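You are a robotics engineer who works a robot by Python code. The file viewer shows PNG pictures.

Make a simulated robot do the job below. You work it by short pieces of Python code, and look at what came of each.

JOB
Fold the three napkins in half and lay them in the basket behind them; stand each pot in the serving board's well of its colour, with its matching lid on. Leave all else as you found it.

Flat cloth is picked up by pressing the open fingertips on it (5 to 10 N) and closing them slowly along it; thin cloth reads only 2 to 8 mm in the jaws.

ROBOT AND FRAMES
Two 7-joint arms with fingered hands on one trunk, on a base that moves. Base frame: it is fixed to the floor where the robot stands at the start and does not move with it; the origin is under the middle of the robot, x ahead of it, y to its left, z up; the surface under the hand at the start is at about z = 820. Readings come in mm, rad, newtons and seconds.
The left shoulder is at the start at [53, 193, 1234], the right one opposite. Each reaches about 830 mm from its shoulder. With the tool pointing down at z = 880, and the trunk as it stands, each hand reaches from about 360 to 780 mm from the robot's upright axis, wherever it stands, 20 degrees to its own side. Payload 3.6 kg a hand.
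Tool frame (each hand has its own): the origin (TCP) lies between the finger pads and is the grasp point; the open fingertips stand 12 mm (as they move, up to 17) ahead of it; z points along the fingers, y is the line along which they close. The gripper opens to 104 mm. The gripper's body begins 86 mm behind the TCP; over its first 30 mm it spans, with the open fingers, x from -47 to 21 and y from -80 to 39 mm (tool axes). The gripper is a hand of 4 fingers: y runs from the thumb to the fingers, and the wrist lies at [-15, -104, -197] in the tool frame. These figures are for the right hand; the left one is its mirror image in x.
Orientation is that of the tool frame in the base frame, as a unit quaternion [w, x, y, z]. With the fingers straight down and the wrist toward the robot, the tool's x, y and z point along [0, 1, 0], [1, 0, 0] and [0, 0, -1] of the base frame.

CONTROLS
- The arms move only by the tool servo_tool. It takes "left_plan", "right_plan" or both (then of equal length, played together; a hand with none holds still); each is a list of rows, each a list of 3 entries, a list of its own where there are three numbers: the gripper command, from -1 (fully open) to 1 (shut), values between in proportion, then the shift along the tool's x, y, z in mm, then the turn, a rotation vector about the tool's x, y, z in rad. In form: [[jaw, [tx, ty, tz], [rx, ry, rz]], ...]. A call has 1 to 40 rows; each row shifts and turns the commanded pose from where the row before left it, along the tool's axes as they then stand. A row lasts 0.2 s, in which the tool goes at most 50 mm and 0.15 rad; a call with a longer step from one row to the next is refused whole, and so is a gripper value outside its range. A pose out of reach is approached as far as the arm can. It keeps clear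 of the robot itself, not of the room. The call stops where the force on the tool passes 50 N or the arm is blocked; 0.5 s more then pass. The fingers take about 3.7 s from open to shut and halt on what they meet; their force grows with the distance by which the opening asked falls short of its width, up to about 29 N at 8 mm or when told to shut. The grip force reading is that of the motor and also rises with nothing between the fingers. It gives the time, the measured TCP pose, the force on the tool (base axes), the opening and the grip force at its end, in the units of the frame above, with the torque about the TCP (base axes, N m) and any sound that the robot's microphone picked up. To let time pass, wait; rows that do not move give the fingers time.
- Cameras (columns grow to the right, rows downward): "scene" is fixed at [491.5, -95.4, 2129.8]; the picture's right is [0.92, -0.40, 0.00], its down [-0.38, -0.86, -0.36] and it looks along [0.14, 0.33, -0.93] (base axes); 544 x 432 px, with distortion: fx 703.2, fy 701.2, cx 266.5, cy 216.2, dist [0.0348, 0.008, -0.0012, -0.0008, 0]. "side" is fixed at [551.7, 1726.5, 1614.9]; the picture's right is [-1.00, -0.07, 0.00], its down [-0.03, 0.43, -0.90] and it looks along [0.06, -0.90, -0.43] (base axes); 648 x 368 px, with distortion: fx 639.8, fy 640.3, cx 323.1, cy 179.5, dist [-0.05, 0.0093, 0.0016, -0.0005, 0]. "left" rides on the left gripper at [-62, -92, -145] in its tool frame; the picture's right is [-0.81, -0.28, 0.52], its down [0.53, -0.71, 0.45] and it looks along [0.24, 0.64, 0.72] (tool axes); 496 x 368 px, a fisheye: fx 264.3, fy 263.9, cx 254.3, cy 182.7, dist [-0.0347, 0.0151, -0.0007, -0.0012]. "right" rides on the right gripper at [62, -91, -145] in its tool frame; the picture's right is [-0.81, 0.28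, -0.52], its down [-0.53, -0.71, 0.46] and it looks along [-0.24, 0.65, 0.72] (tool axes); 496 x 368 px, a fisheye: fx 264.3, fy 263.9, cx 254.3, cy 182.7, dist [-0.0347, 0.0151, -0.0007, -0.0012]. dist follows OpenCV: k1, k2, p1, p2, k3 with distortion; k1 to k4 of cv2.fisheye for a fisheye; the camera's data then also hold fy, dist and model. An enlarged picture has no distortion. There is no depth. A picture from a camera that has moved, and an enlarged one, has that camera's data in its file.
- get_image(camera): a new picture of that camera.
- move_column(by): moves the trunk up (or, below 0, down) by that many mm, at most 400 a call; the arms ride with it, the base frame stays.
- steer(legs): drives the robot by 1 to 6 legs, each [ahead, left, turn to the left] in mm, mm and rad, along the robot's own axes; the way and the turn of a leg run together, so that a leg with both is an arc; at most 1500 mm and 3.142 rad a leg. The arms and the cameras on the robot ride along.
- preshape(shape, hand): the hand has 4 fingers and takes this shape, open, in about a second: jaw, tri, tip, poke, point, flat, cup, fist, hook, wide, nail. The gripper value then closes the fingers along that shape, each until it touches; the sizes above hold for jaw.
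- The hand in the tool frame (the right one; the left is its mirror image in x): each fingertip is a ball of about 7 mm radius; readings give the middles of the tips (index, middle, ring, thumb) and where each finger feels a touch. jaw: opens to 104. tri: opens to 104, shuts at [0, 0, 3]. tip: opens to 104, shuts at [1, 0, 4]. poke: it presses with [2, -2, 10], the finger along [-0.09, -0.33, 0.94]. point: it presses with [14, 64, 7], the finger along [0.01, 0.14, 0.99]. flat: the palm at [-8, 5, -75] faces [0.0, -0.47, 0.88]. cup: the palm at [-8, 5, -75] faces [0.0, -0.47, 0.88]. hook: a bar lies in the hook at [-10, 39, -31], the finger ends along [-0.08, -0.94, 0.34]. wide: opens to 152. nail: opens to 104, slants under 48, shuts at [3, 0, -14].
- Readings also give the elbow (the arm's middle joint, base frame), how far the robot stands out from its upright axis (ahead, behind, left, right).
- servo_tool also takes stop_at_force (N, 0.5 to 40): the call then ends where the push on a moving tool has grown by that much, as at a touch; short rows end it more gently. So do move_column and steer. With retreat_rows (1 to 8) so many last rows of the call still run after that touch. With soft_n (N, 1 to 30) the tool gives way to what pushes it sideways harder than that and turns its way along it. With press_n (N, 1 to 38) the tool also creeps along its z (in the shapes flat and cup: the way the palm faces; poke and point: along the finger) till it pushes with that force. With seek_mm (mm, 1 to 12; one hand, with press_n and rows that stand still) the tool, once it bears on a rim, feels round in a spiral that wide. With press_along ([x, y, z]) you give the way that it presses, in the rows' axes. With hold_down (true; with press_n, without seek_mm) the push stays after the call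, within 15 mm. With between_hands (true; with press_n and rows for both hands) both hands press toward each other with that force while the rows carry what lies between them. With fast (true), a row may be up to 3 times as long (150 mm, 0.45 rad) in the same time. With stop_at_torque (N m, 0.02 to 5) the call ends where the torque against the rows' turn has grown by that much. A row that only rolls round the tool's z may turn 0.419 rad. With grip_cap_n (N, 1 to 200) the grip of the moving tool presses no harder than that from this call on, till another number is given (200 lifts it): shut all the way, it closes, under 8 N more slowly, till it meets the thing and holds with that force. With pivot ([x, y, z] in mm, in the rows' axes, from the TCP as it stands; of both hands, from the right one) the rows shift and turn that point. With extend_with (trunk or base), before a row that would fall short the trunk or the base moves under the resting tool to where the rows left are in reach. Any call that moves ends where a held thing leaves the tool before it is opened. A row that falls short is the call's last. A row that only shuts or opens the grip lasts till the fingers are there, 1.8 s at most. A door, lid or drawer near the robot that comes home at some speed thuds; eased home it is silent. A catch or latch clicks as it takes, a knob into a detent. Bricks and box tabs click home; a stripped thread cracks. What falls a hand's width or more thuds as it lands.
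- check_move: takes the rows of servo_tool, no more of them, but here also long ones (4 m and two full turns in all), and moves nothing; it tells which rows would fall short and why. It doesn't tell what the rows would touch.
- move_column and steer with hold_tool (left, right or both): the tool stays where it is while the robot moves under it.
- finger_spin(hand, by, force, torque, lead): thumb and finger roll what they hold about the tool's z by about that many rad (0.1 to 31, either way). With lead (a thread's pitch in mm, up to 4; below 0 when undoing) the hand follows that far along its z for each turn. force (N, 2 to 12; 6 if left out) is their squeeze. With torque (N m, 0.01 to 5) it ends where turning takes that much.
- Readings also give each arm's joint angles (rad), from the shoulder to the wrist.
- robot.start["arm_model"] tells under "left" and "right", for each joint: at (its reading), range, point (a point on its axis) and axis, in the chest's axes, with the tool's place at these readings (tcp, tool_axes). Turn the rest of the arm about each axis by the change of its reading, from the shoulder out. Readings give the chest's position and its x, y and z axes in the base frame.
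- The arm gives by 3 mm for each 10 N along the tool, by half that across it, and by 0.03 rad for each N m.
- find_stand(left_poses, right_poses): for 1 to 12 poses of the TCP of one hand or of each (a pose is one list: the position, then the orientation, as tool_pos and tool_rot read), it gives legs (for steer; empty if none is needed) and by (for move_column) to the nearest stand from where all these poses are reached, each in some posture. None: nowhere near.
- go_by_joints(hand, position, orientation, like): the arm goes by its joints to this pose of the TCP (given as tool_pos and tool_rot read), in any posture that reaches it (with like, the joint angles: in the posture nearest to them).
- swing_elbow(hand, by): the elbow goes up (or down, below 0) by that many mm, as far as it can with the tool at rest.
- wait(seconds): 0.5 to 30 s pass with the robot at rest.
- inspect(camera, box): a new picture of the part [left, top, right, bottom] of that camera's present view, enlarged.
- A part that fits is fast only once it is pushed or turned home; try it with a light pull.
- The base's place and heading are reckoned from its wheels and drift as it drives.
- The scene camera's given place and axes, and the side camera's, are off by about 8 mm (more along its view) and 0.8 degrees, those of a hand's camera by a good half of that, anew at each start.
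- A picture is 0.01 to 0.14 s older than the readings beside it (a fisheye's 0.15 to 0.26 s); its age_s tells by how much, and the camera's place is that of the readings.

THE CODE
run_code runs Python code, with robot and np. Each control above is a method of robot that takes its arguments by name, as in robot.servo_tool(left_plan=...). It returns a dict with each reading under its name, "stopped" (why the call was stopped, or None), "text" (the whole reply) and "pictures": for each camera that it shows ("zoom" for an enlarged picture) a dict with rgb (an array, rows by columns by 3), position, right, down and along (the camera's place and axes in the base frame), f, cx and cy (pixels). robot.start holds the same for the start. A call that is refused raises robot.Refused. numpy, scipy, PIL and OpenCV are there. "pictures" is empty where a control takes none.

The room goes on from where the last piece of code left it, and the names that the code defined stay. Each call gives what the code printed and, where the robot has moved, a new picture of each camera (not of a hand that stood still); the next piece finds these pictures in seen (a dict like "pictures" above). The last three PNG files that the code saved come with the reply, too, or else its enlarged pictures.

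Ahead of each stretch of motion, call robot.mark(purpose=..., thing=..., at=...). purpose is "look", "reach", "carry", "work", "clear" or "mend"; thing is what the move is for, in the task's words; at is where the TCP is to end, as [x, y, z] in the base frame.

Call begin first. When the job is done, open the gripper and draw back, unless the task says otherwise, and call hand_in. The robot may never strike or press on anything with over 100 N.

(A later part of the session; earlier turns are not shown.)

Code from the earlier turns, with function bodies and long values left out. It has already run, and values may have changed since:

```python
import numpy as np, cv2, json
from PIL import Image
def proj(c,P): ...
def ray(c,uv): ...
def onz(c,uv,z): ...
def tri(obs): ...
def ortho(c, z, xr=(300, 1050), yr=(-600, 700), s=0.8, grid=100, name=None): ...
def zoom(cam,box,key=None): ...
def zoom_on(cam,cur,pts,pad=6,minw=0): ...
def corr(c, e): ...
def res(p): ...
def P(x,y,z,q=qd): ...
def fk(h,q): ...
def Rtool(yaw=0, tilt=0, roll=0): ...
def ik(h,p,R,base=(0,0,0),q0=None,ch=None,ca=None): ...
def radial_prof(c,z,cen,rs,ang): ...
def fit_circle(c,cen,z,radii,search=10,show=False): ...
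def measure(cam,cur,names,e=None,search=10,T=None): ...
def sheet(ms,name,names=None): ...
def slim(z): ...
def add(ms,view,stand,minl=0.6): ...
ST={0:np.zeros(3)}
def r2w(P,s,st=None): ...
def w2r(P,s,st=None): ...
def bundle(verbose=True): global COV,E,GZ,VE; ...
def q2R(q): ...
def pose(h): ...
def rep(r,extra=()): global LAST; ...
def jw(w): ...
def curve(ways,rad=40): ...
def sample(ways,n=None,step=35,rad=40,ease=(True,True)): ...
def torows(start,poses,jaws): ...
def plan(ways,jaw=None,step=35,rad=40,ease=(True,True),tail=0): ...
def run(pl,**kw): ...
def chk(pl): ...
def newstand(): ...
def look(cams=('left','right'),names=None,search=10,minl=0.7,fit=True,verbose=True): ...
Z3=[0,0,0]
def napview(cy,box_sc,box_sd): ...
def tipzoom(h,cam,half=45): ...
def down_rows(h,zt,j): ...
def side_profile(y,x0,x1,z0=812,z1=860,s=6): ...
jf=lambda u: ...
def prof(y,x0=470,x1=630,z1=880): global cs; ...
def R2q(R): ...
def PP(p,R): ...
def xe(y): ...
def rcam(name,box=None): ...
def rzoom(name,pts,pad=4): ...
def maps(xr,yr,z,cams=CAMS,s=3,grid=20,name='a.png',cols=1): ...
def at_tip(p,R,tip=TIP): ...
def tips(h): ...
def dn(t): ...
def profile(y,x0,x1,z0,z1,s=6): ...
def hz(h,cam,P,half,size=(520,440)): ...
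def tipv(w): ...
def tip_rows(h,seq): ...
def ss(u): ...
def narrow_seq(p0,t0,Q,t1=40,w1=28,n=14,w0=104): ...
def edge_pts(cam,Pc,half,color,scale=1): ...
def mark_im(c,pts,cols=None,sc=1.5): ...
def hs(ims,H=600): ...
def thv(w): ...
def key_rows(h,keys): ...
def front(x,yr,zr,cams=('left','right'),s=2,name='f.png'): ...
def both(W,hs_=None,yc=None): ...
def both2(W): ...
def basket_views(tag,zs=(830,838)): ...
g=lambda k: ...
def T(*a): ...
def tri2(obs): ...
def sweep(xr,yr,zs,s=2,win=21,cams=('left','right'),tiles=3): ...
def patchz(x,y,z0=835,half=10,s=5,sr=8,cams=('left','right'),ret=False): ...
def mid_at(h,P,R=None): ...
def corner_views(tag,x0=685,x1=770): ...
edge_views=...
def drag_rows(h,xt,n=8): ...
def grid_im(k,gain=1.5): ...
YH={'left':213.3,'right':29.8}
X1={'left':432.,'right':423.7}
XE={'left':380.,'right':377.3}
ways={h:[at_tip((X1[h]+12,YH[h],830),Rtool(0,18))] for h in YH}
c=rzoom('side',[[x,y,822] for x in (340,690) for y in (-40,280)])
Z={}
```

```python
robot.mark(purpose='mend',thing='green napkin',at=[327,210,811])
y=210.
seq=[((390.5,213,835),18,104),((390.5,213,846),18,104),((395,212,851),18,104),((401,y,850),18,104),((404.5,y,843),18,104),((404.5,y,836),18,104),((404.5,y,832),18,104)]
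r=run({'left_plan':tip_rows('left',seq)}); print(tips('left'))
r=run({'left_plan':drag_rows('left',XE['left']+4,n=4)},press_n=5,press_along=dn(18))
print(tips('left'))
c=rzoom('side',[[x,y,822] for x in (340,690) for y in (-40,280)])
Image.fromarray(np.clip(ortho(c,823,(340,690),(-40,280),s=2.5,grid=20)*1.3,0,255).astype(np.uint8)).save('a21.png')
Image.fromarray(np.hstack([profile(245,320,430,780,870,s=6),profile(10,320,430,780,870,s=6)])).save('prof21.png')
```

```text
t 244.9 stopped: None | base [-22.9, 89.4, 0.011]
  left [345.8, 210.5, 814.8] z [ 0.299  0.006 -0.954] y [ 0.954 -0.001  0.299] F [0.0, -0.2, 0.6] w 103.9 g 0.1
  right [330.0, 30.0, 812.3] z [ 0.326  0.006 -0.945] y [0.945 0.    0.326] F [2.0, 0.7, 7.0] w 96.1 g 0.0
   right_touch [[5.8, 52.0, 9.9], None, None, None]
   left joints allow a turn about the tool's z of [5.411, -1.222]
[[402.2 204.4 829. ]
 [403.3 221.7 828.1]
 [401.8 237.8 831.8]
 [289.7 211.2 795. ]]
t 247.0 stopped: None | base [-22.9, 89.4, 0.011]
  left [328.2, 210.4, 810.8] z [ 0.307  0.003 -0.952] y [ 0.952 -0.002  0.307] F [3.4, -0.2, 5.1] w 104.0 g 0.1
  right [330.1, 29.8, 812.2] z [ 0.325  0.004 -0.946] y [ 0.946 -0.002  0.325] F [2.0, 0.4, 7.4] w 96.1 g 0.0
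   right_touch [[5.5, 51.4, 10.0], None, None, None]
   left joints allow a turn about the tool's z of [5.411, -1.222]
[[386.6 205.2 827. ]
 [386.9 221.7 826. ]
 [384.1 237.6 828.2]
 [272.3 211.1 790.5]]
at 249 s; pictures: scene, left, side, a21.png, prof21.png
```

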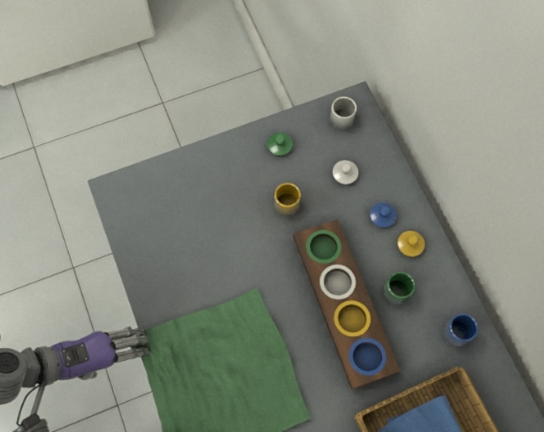

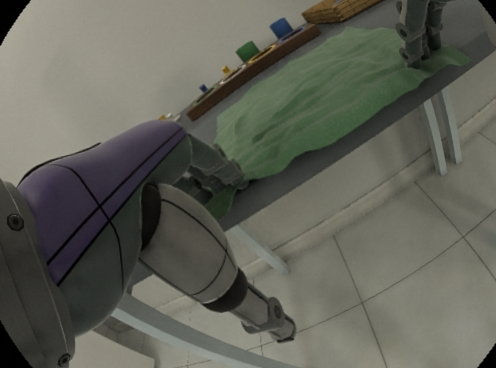

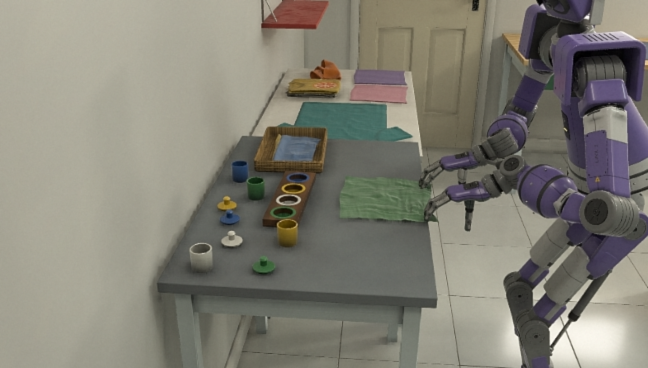

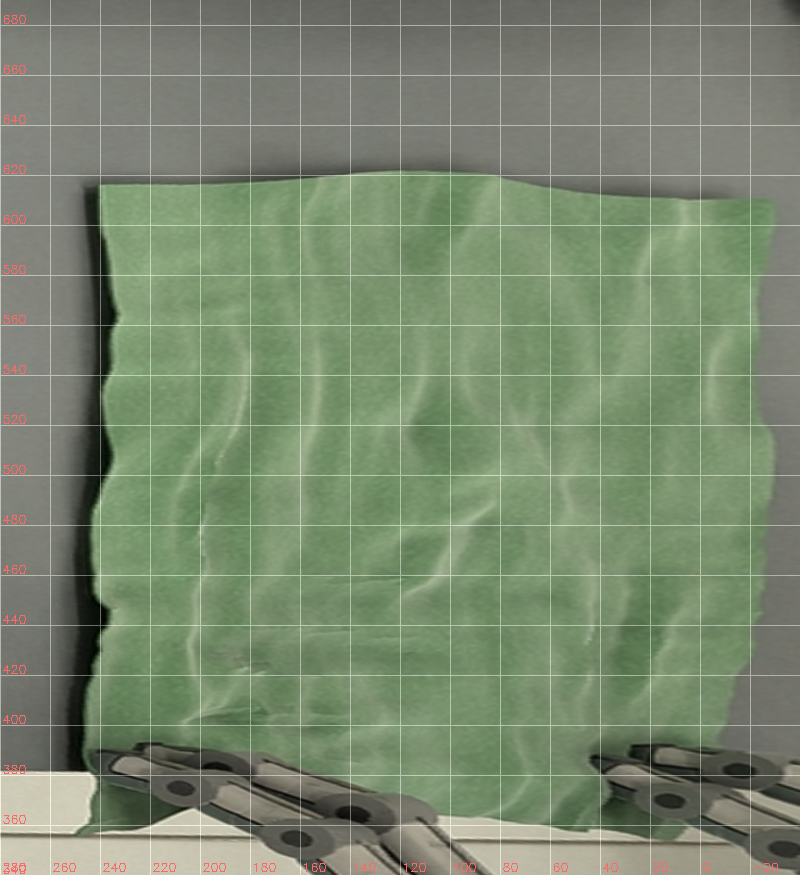

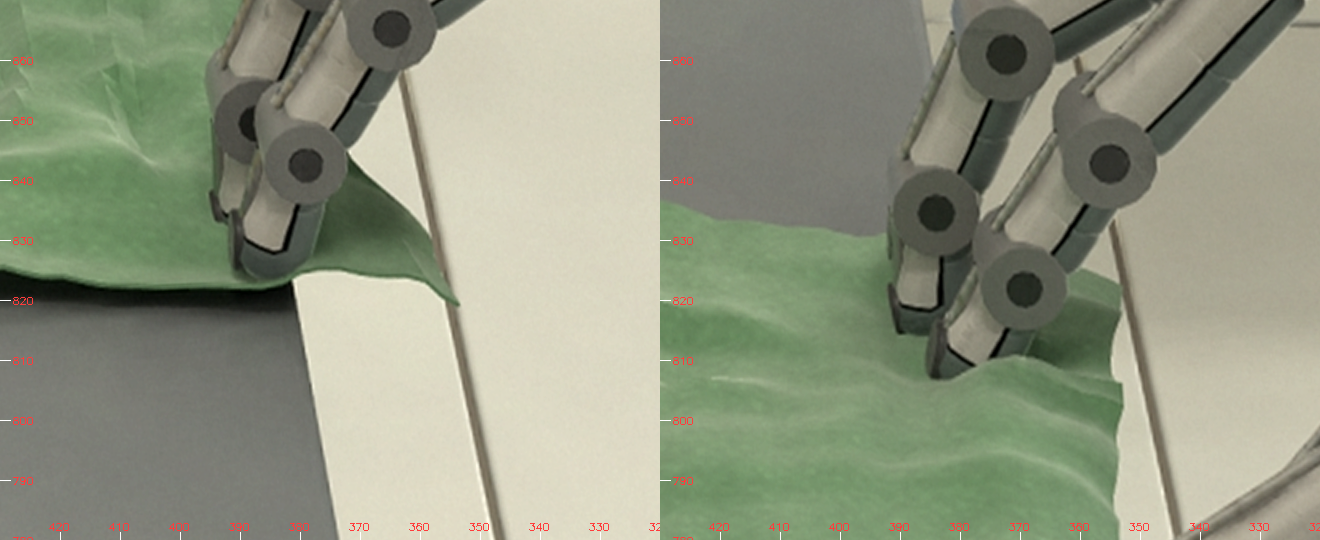

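```python
robot.mark(purpose='reach',thing='green napkin',at=[362,122,815])
YG={'left':223.5,'right':21.5}
pl={}
for h in YG:
    t=tips(h)[:2].mean(0); y0=pose(h)[0][1]; tl=np.degrees(np.arcsin(pose(h)[1][0,2]))
    pl[h+'_plan']=key_rows(h,[(1,'f',(t[0],y0,838),tl,104),(2,'f',(t[0]-1,y0,853),tl+10,96),(9,'t',(XE[h]-26,YG[h],789),65,48)])
r=robot.check_move(**pl); print(r['text'][:30])
if 'every row' in r['text']:
    r=run(pl); print(tips('left'),tips('right'))
    Image.fromarray(np.hstack([profile(240,310,420,760,870,s=6),profile(10,310,420,760,870,s=6)])).save('prof22.png')
    Z={}
    Z['sL']=rzoom('side',[[x,y,z] for x in (335,385) for y in (225,265) for z in (795,830)])
    Z['rL']=rzoom('right',[[x,y,z] for x in (345,375) for y in (200,265) for z in (795,830)])
    Z['sR']=rzoom('side',[[x,y,z] for x in (335,385) for y in (-15,25) for z in (795,830)])
    Z['lR']=rzoom('left',[[x,y,z] for x in (340,375) for y in (-20,45) for z in (795,830)])
    Image.fromarray(np.vstack([np.hstack([grid_im('sL'),grid_im('rL')]),np.hstack([grid_im('sR'),grid_im('lR')])])).save('g3.png')
    front(358,(-30,270),(770,850),s=2.4,name='f22.png')
```

```text
every row is in reach
left fin
t 252.9 stopped: None | base [-22.9, 89.4, 0.011]
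  left [363.2, 223.5, 816.8] z [ 0.904 -0.005 -0.428] y [ 0.428 -0.002  0.904] F [-0.1, -0.1, 0.5] w 50.7 g 3.5
  right [359.9, 21.9, 814.7] z [ 0.9    0.001 -0.436] y [ 0.436 -0.001  0.9  ] F [-0.7, 0.2, 0.0] w 50.7 g 4.6
   left joints allow a turn about the tool's z of [1.396, -2.094]
   right joints allow a turn about the tool's z of [1.745, -4.538]
[[379.9 216.6 843.3]
 [380.8 234.1 845.6]
 [378.  250.4 844.8]
 [352.6 223.8 785. ]] [[377.7  27.2 842.2]
 [377.4  10.1 842.4]
 [374.4  -5.2 843.3]
 [347.1  21.4 782.5]]
at 253 s; pictures: scene, right, left, side, prof22.png, g3.png, f22.png
```

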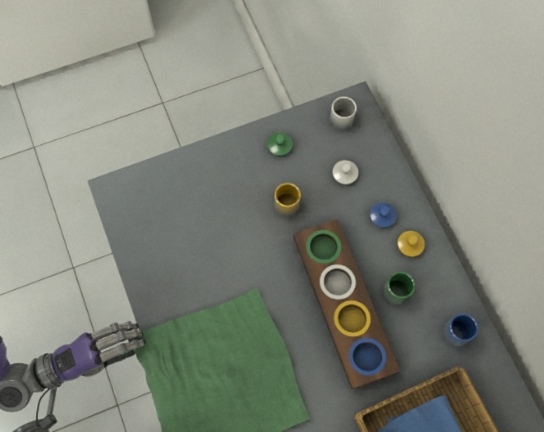

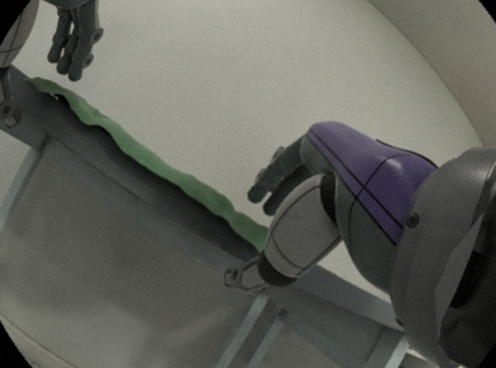

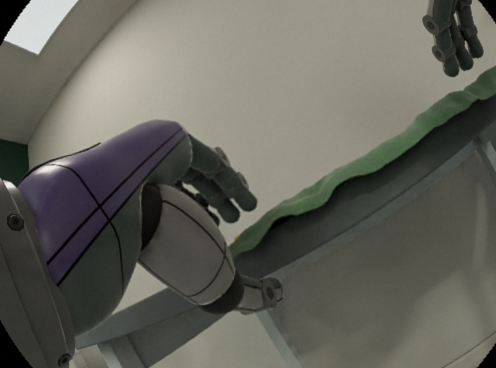

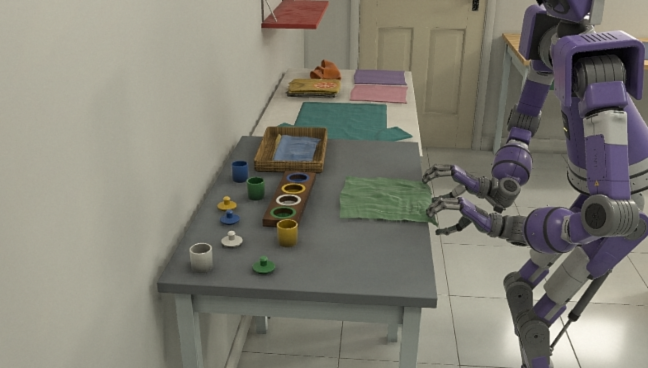

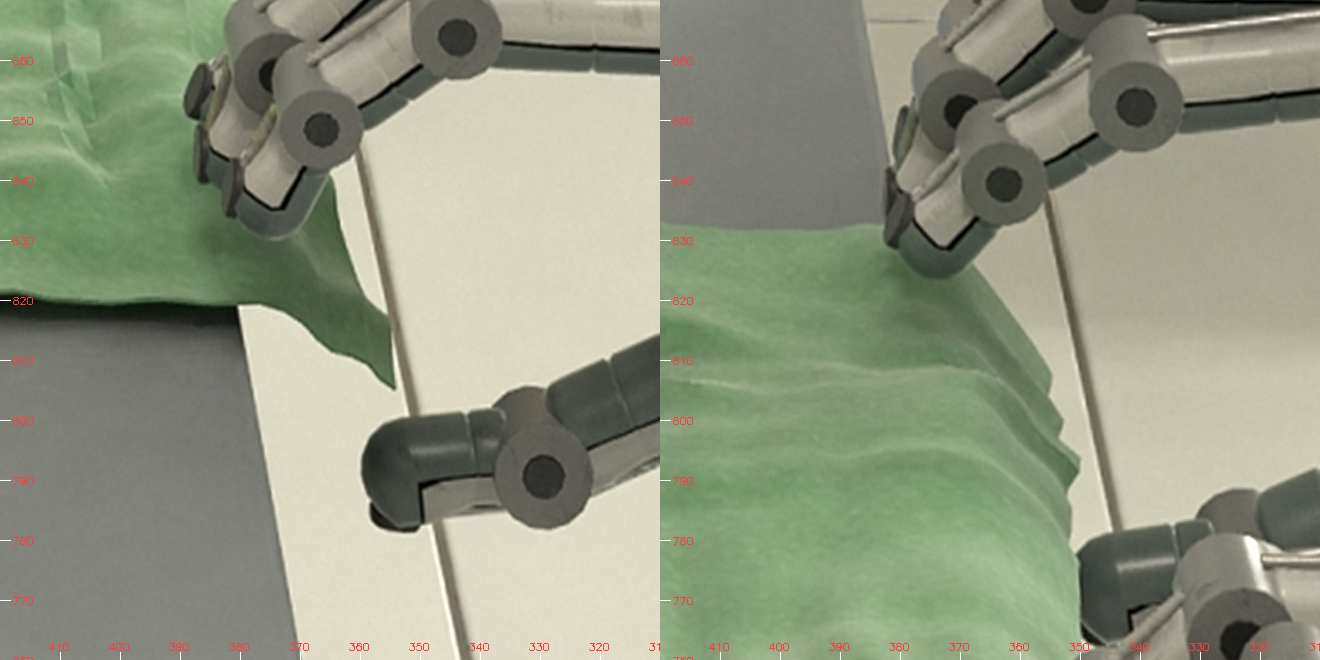

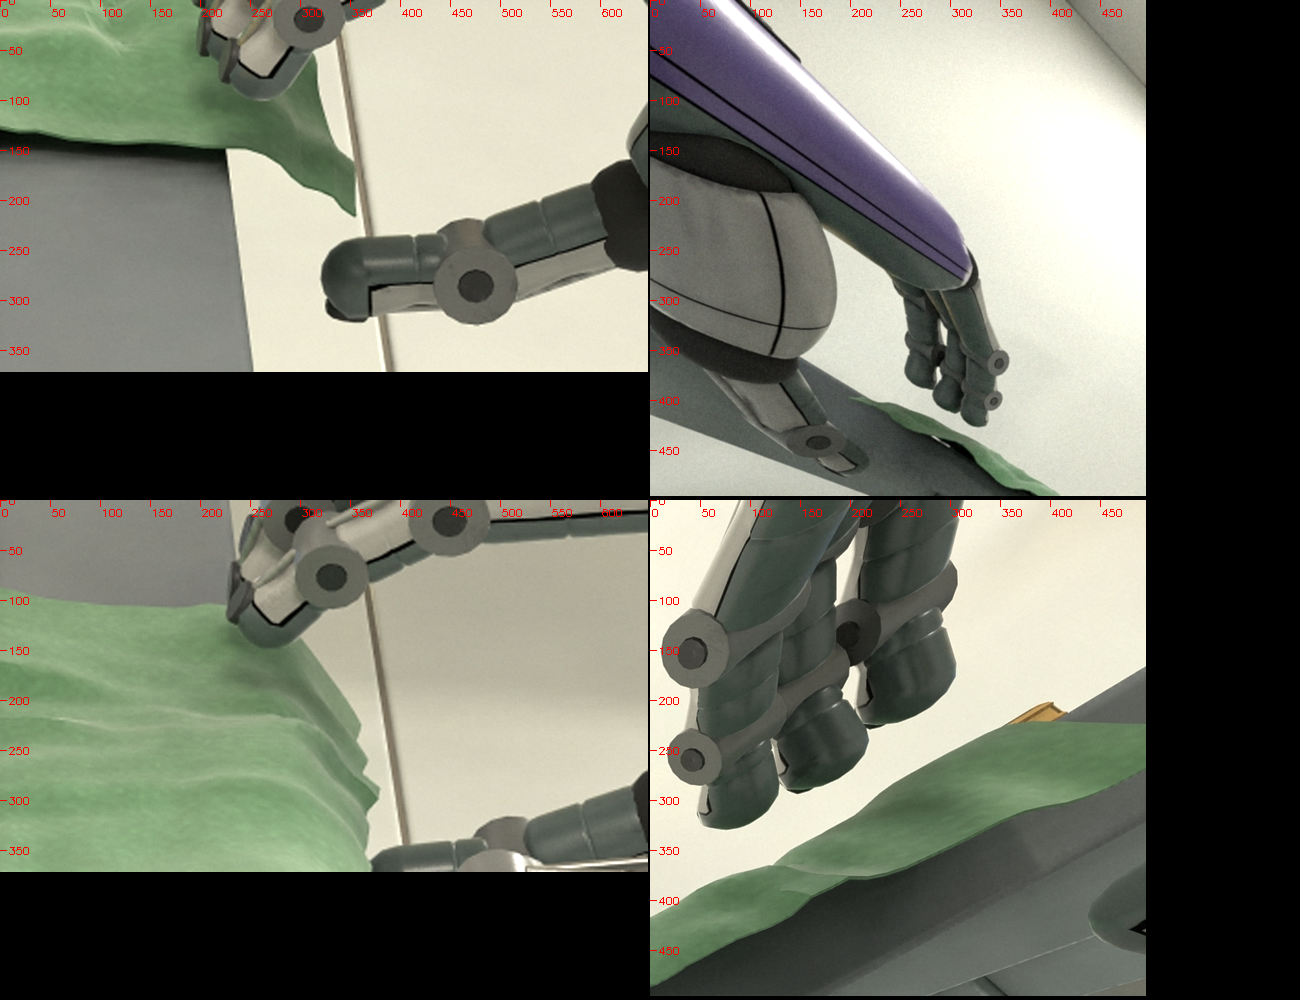

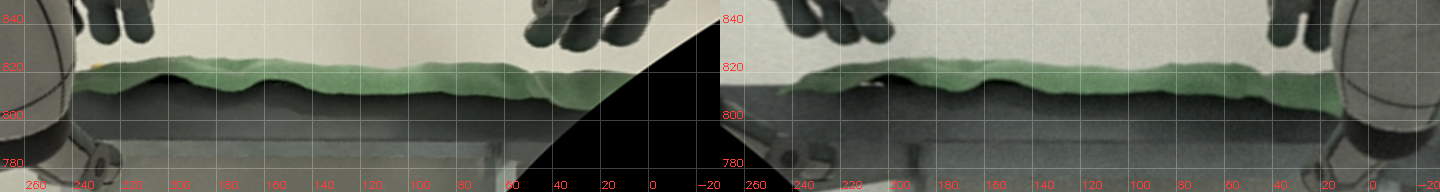

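```python
print('L corner',tri2([('sL',(355,216)),('rL',(199,397))]))
Z['lR']=rzoom('left',[[x,y,z] for x in (335,375) for y in (-40,45) for z in (790,830)])
Z['rR']=rzoom('right',[[x,y,z] for x in (345,375) for y in (-30,55) for z in (790,830)])
Image.fromarray(np.hstack([grid_im('lR'),grid_im('rR')])).save('g4.png')
```

```text
L corner (array([355.1, 245.6, 809.1]), [1.0, 1.0])
at 253 s; pictures: g4.png
```

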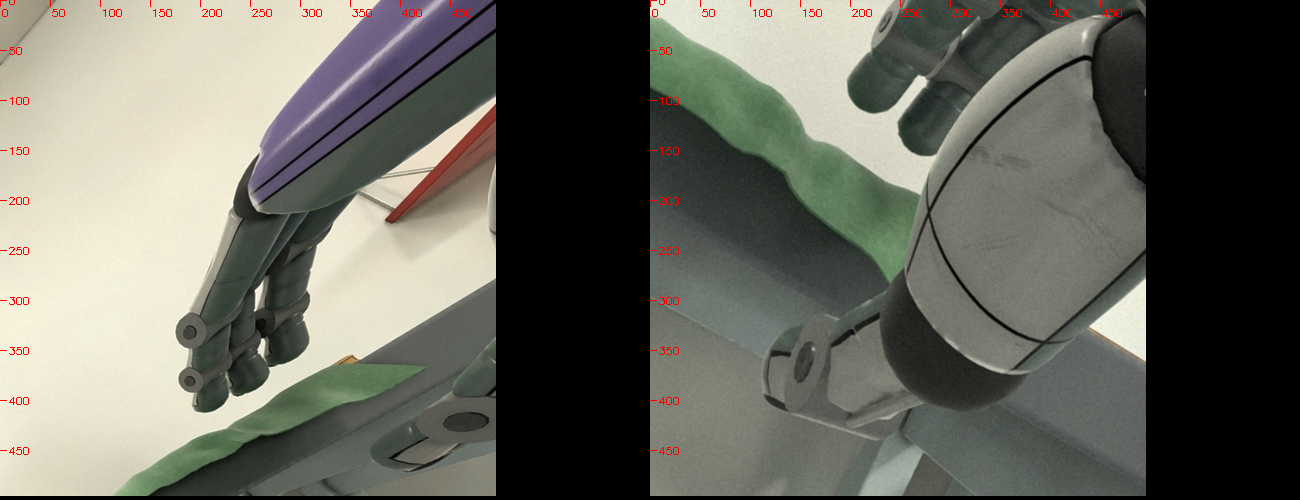

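```python
for uv in ((360,222),(362,240),(378,297)): print('R corner',uv,tri2([('sR',uv),('lR',(427,367))]))
```

```text
R corner (360, 222) (array([353.4,  -6.5, 799.3]), [0.8, 0.8])
R corner (362, 240) (array([352.5,  -4.2, 798. ]), [0.7, 0.7])
R corner (378, 297) (array([347.8,   4.6, 794.2]), [5.2, 5.2])
at 253 s; pictures: none, as the robot has not moved
```

```python
YG={'left':221.,'right':19.}
pl={h+'_plan':key_rows(h,[(3,'t',(XE[h]-10.5,YG[h],787),65,46),(1,'t',(XE[h]-10.5,YG[h],792),65,44),(5,'t',(XE[h]-11.5,YG[h],820),65,30)]) for h in YG}
r=run(pl); print(tips('left'),tips('right'))
YH=dict(YG)
edge_views(10,340,390,805,850)
Image.fromarray(np.hstack([profile(221,320,410,790,880,s=7),profile(19,320,410,790,880,s=7)])).save('prof23.png')
```

```text
t 255.2 stopped: None | base [-22.9, 89.4, 0.011]
  left [376.4, 221.4, 841.3] z [ 0.902  0.004 -0.431] y [0.431 0.001 0.902] F [-0.2, 0.0, 0.5] w 32.0 g 0.1
  right [373.0, 18.6, 841.0] z [ 0.906 -0.001 -0.424] y [0.424 0.006 0.906] F [-0.6, 0.1, 0.0] w 31.8 g 0.1
   left joints allow a turn about the tool's z of [1.396, -1.92]
   right joints allow a turn about the tool's z of [1.92, -4.538]
[[389.7 214.9 859.8]
 [389.9 231.7 859.7]
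 [385.9 248.  859.7]
 [369.7 221.  820. ]] [[386.2  24.9 859.1]
 [387.2   7.4 860.7]
 [381.9  -8.7 858.3]
 [366.6  19.3 820.4]]
at 255 s; pictures: scene, right, left, side, ev10.png, prof23.png
```

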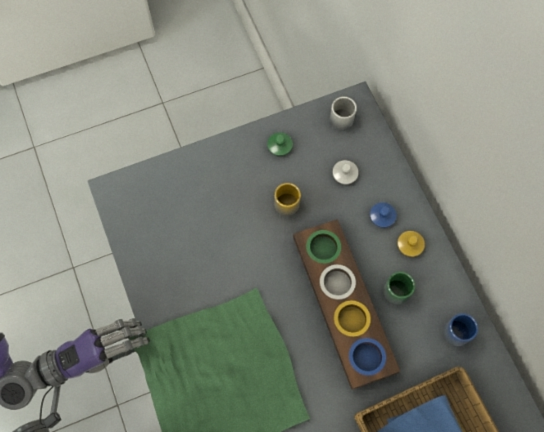

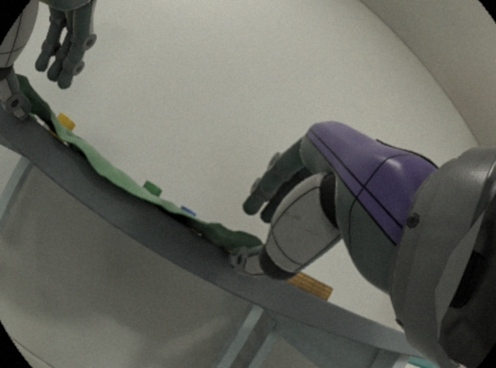

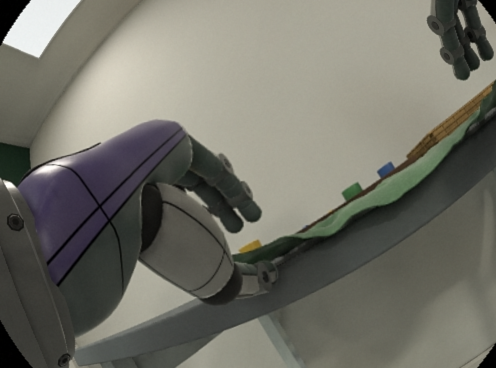

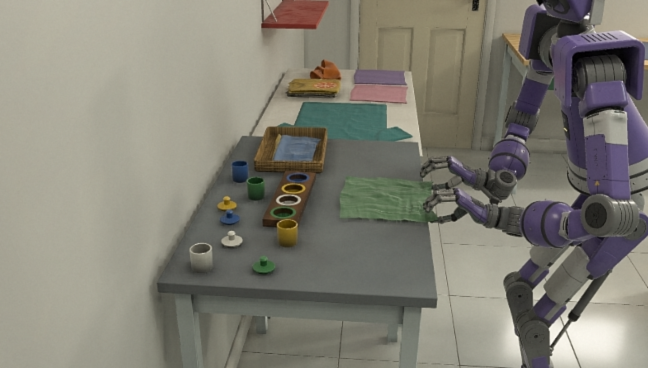

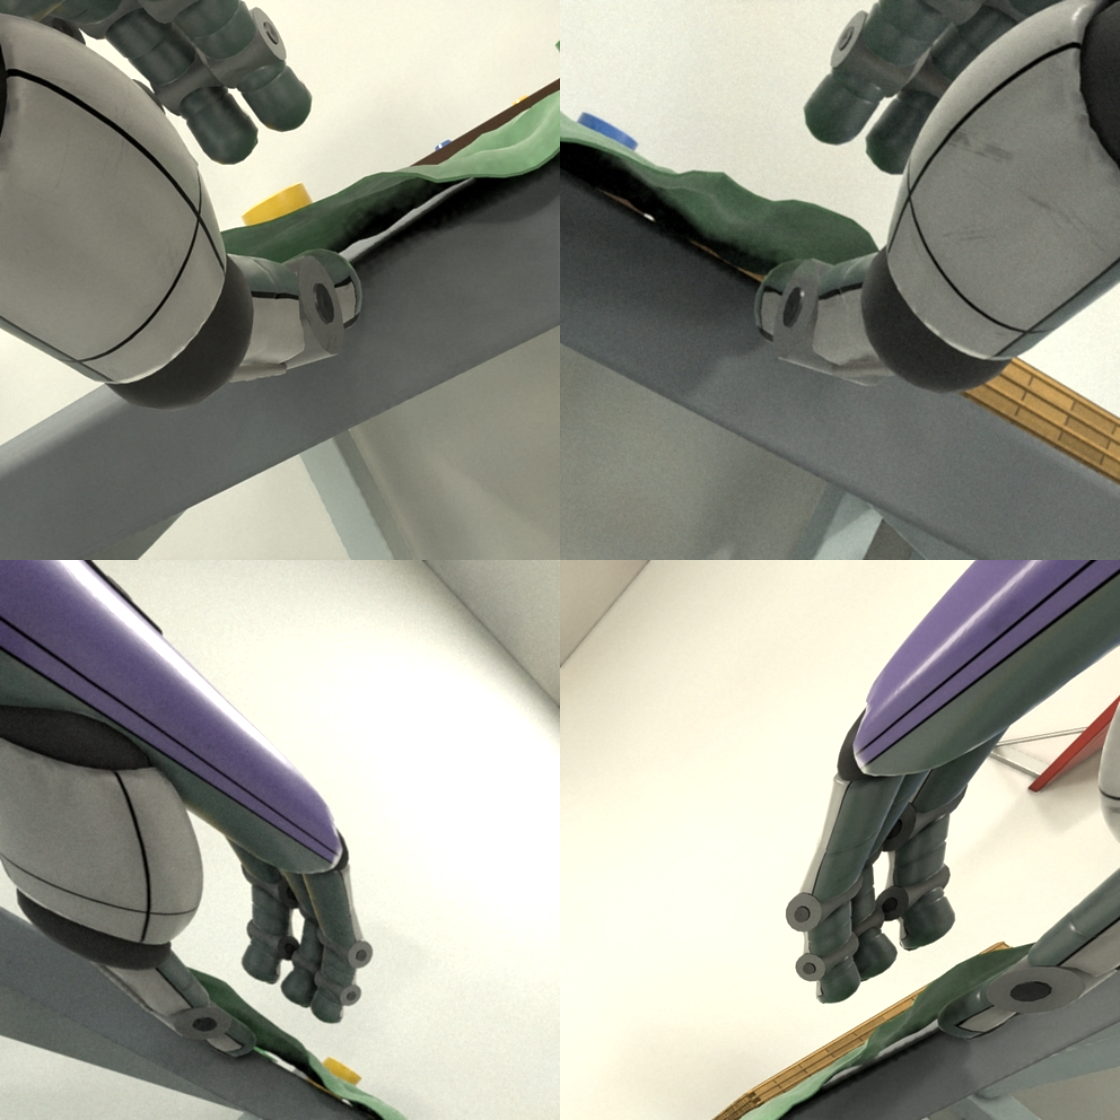

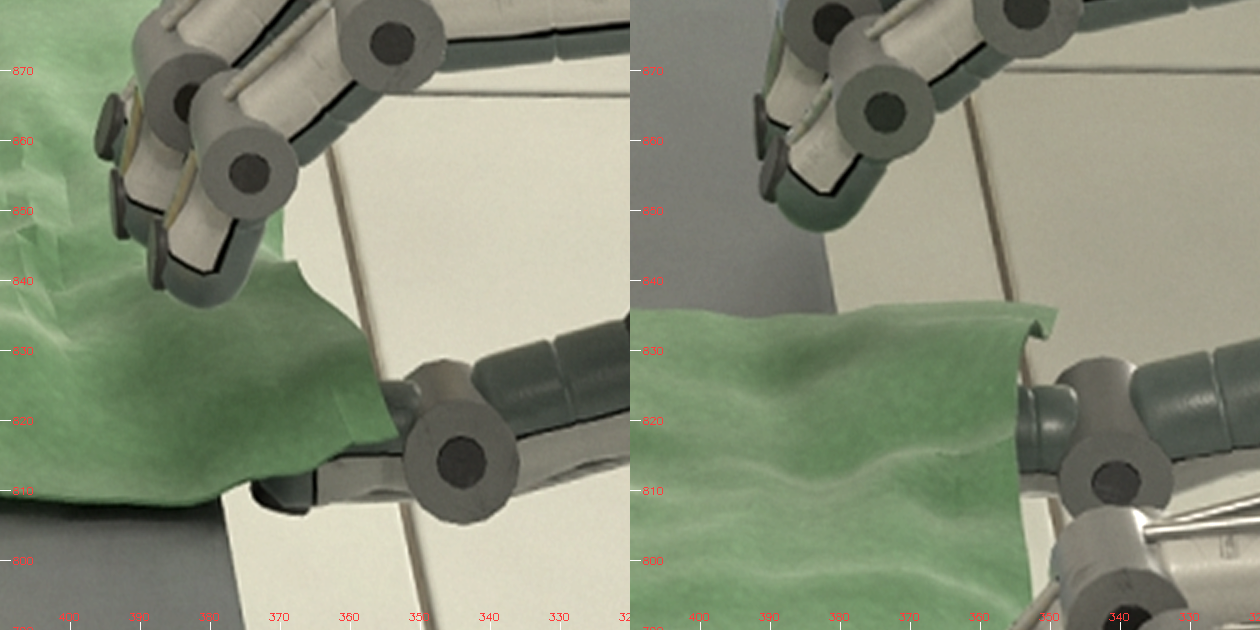

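```python
pl={h+'_plan':key_rows(h,[(7,'t',(XE[h]-12,YG[h],821.5),65,0)])+[[1.,Z3,Z3]]*3 for h in YG}
r=run(pl,grip_cap_n=8); print(tips('left'),tips('right'))
robot.mark(purpose='carry',thing='green napkin',at=[560,25,1138])
ways={'left':[([369,220.7,843],Rtool(0,65)),([377,219,868],Rtool(0,61))],'right':[([366,19.3,843],Rtool(0,65)),([374,19,868],Rtool(0,61))]}
r=run(plan(ways,jaw={'left':1.,'right':1.},step=11))
edge_views(11,345,410,820,885)
Image.fromarray(np.hstack([profile(221,320,440,790,910,s=5),profile(19,320,440,790,910,s=5)])).save('prof24.png')
```

```text
t 257.9 stopped: None | base [-22.9, 89.4, 0.011]
  left [368.2, 220.8, 829.6] z [ 0.906  0.002 -0.423] y [0.423 0.004 0.906] F [0.0, -0.6, 0.6] w 0.0 g 8.3
  right [366.0, 19.8, 829.2] z [ 0.908  0.002 -0.419] y [ 0.419 -0.003  0.908] F [-0.5, 0.5, 0.3] w 0.0 g 7.5
   left_mean force [0.04, -0.3, 0.64]
   right_mean force [-0.47, 0.23, 0.25]
   left joints allow a turn about the tool's z of [1.396, -1.92]
   right joints allow a turn about the tool's z of [1.745, -4.538]
[[373.2 214.9 832.3]
 [373.1 231.2 828.8]
 [368.9 247.6 829.2]
 [367.9 221.  821.6]] [[370.9  26.4 829.9]
 [371.1   9.  827.5]
 [366.5  -7.1 829. ]
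 [366.7  19.2 819.6]]
t 259.7 stopped: None | base [-22.9, 89.4, 0.011]
  left [376.9, 218.8, 867.9] z [ 0.876 -0.003 -0.481] y [0.481 0.    0.876] F [0.1, -0.4, 0.6] w 0.0 g 8.7
  right [374.0, 19.1, 868.2] z [ 0.876  0.    -0.482] y [0.482 0.    0.876] F [-0.7, 0.3, -0.2] w 0.0 g 8.2
   left joints allow a turn about the tool's z of [4.712, -1.571]
   right joints allow a turn about the tool's z of [1.745, -4.712]
at 260 s; pictures: scene, right, left, side, ev11.png, prof24.png
```

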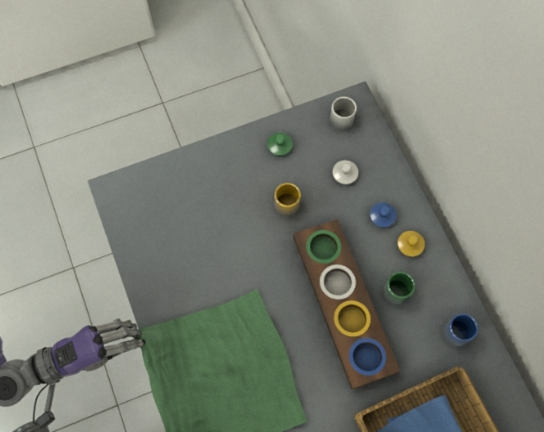

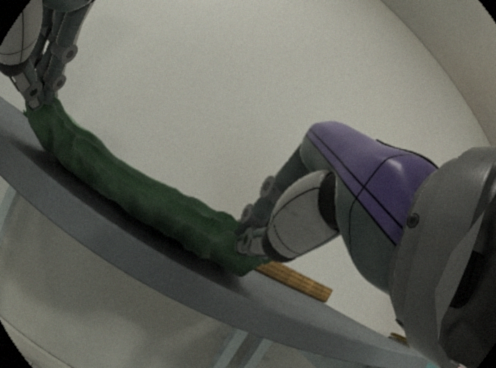

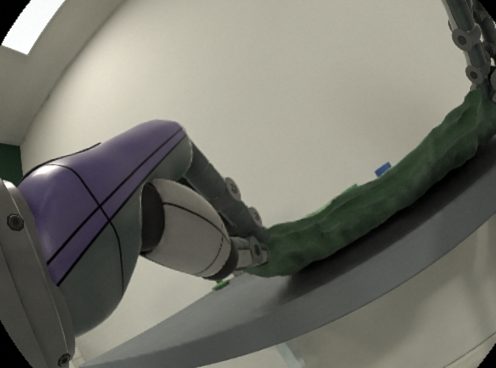

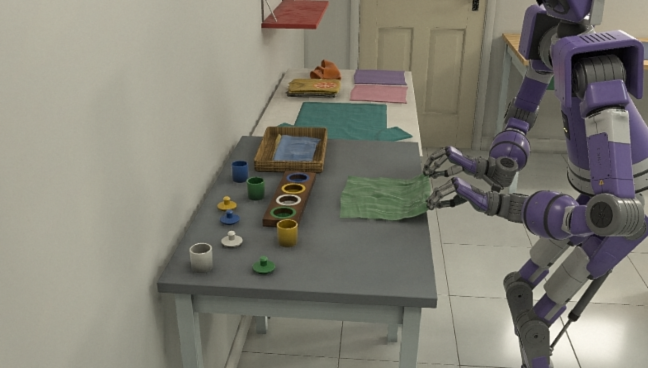

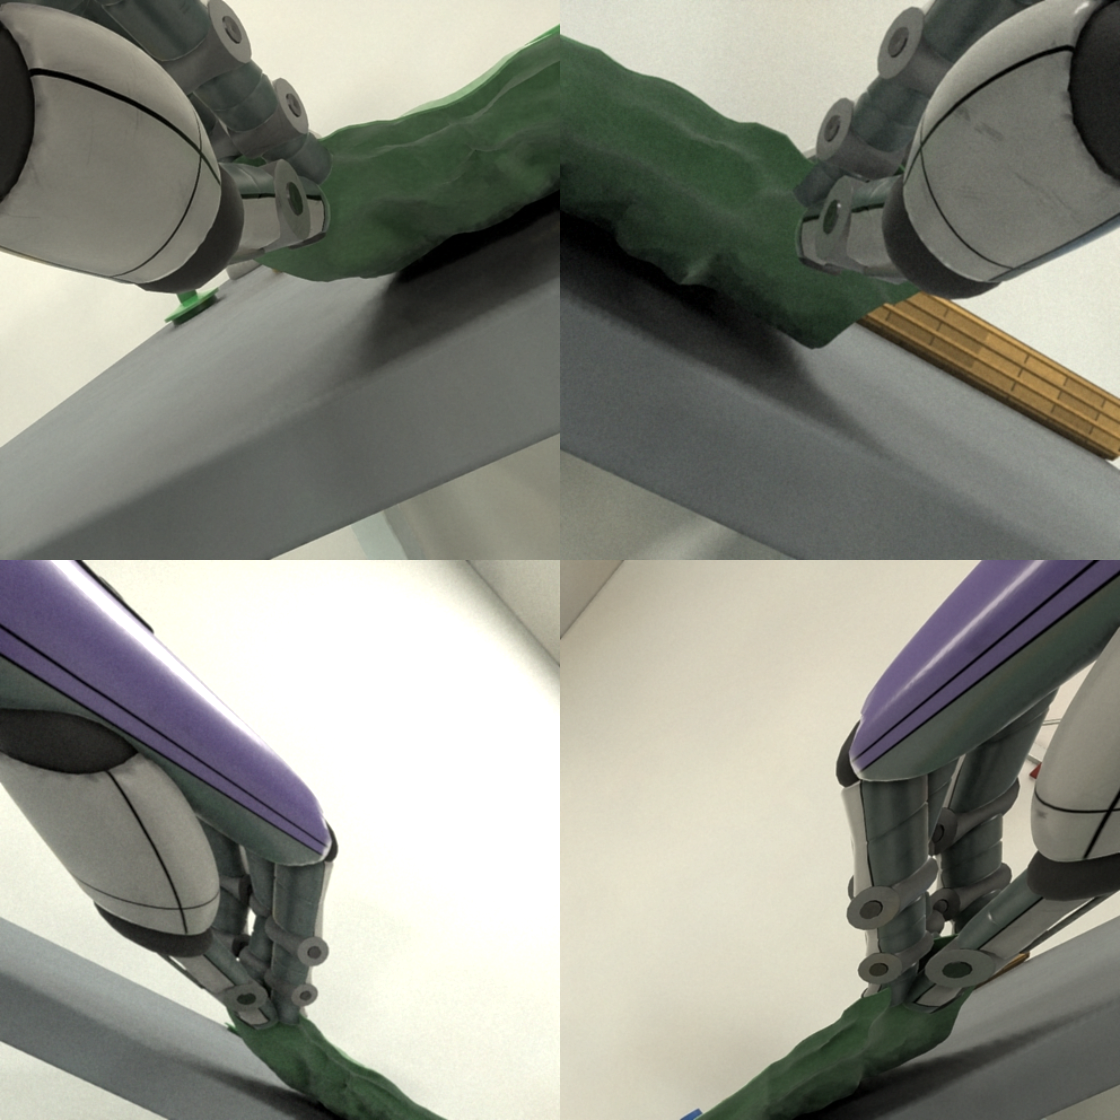

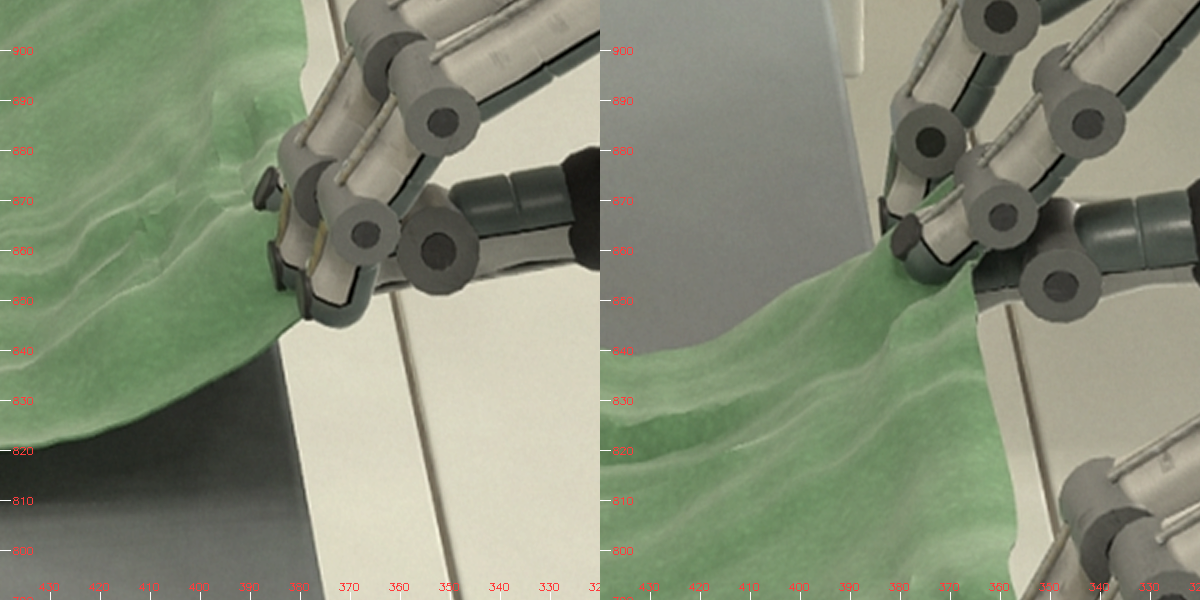

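```python
HS=99.8
pl=plan(both2([(420,932,48,118,-2),(490,1020,30,112,0),(548,1088,19,100,0),(562,1138,18,80,0)]),jaw={'left':1.,'right':1.},step=24)
r=robot.check_move(**pl); print(r['text'][:40])
if 'every row' in r['text']:
    r=run(pl)
    Image.fromarray(profile(205,440,740,800,1180,s=2.2)).save('prof25.png')
```

```text
every row is in reach
left fingertips at
t 263.5 stopped: None | base [-22.9, 89.4, 0.011]
  left [561.8, 179.7, 1138.1] z [ 0.314  0.005 -0.949] y [0.949 0.002 0.314] F [0.1, -0.9, 0.5] w 0.0 g 8.0
  right [563.3, -20.5, 1136.8] z [ 0.3    0.001 -0.954] y [ 0.954 -0.     0.3  ] F [-0.5, 0.7, -0.1] w 0.0 g 8.3
   left joints allow a turn about the tool's z of [3.491, -0.524]
   right joints allow a turn about the tool's z of [0.524, -3.665]
at 264 s; pictures: scene, right, left, side, prof25.png
```

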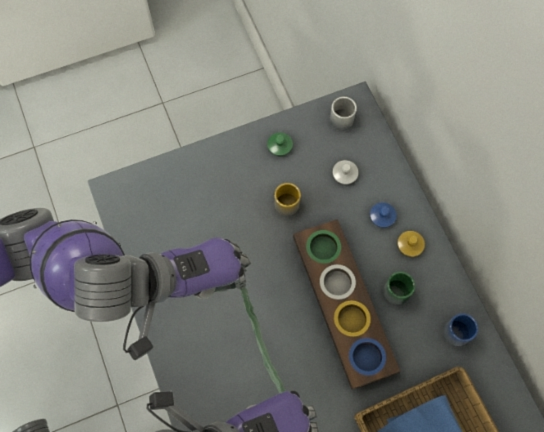

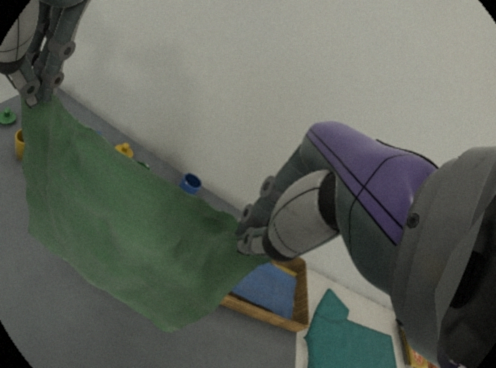

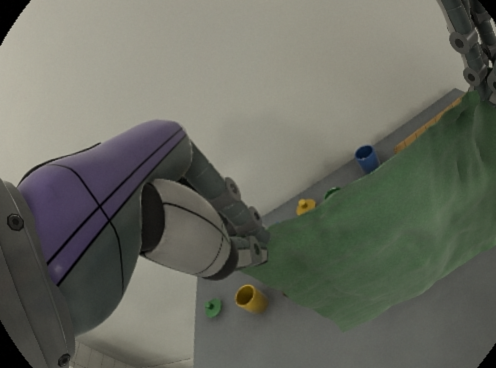

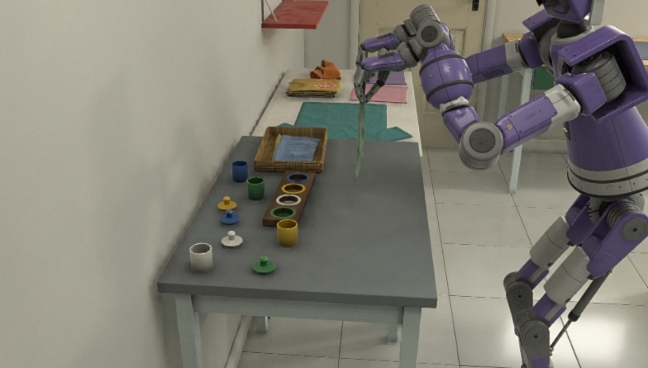

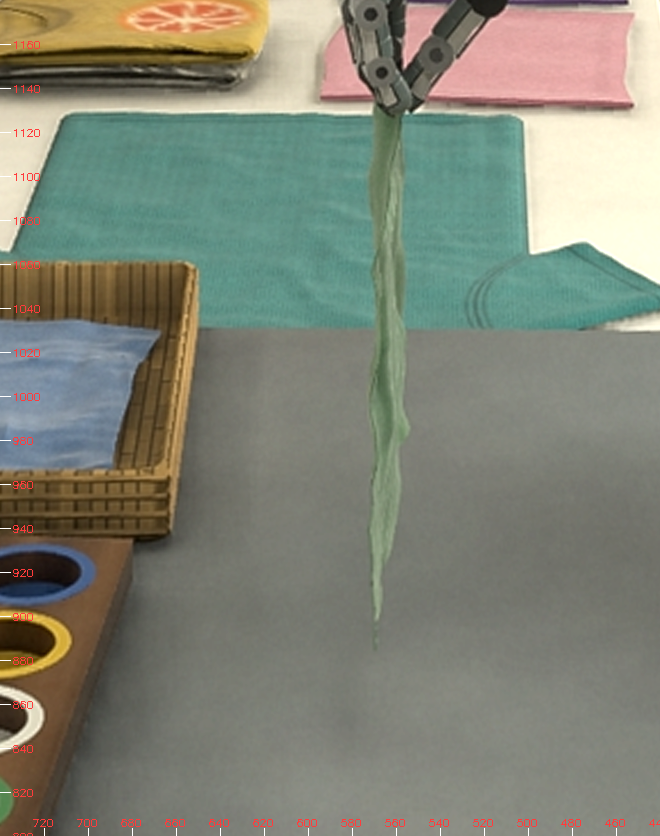

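```python
robot.mark(purpose='carry',thing='green napkin',at=[722,-197,1138])
r=rep(robot.steer(legs=[[158,-285,0]]))
STAND=newstand(); print(STAND)
ms=look(search=14,verbose=False); print(ST[STAND])
Image.fromarray(profile(-75,640,940,800,1160,s=2.5)).save('prof26.png')
maps((660,920),(-380,-20),857,cams=('left','right'),s=2,name='a26.png',cols=1)
```

```text
t 268.0 stopped: None | base [137.7, -187.6, 0.01]
  left [720.7, -100.3, 1138.5] z [ 0.309  0.004 -0.951] y [0.951 0.001 0.309] F [0.0, -0.8, 0.4] w 0.0 g 8.2
  right [722.1, -300.6, 1137.1] z [ 0.302 -0.    -0.953] y [ 0.953 -0.001  0.302] F [-0.5, 0.8, -0.2] w 0.0 g 7.7
7
[-0.945 -5.479 -0.009]
at 269 s; pictures: scene, right, left, side, m.png, prof26.png, a26.png
```

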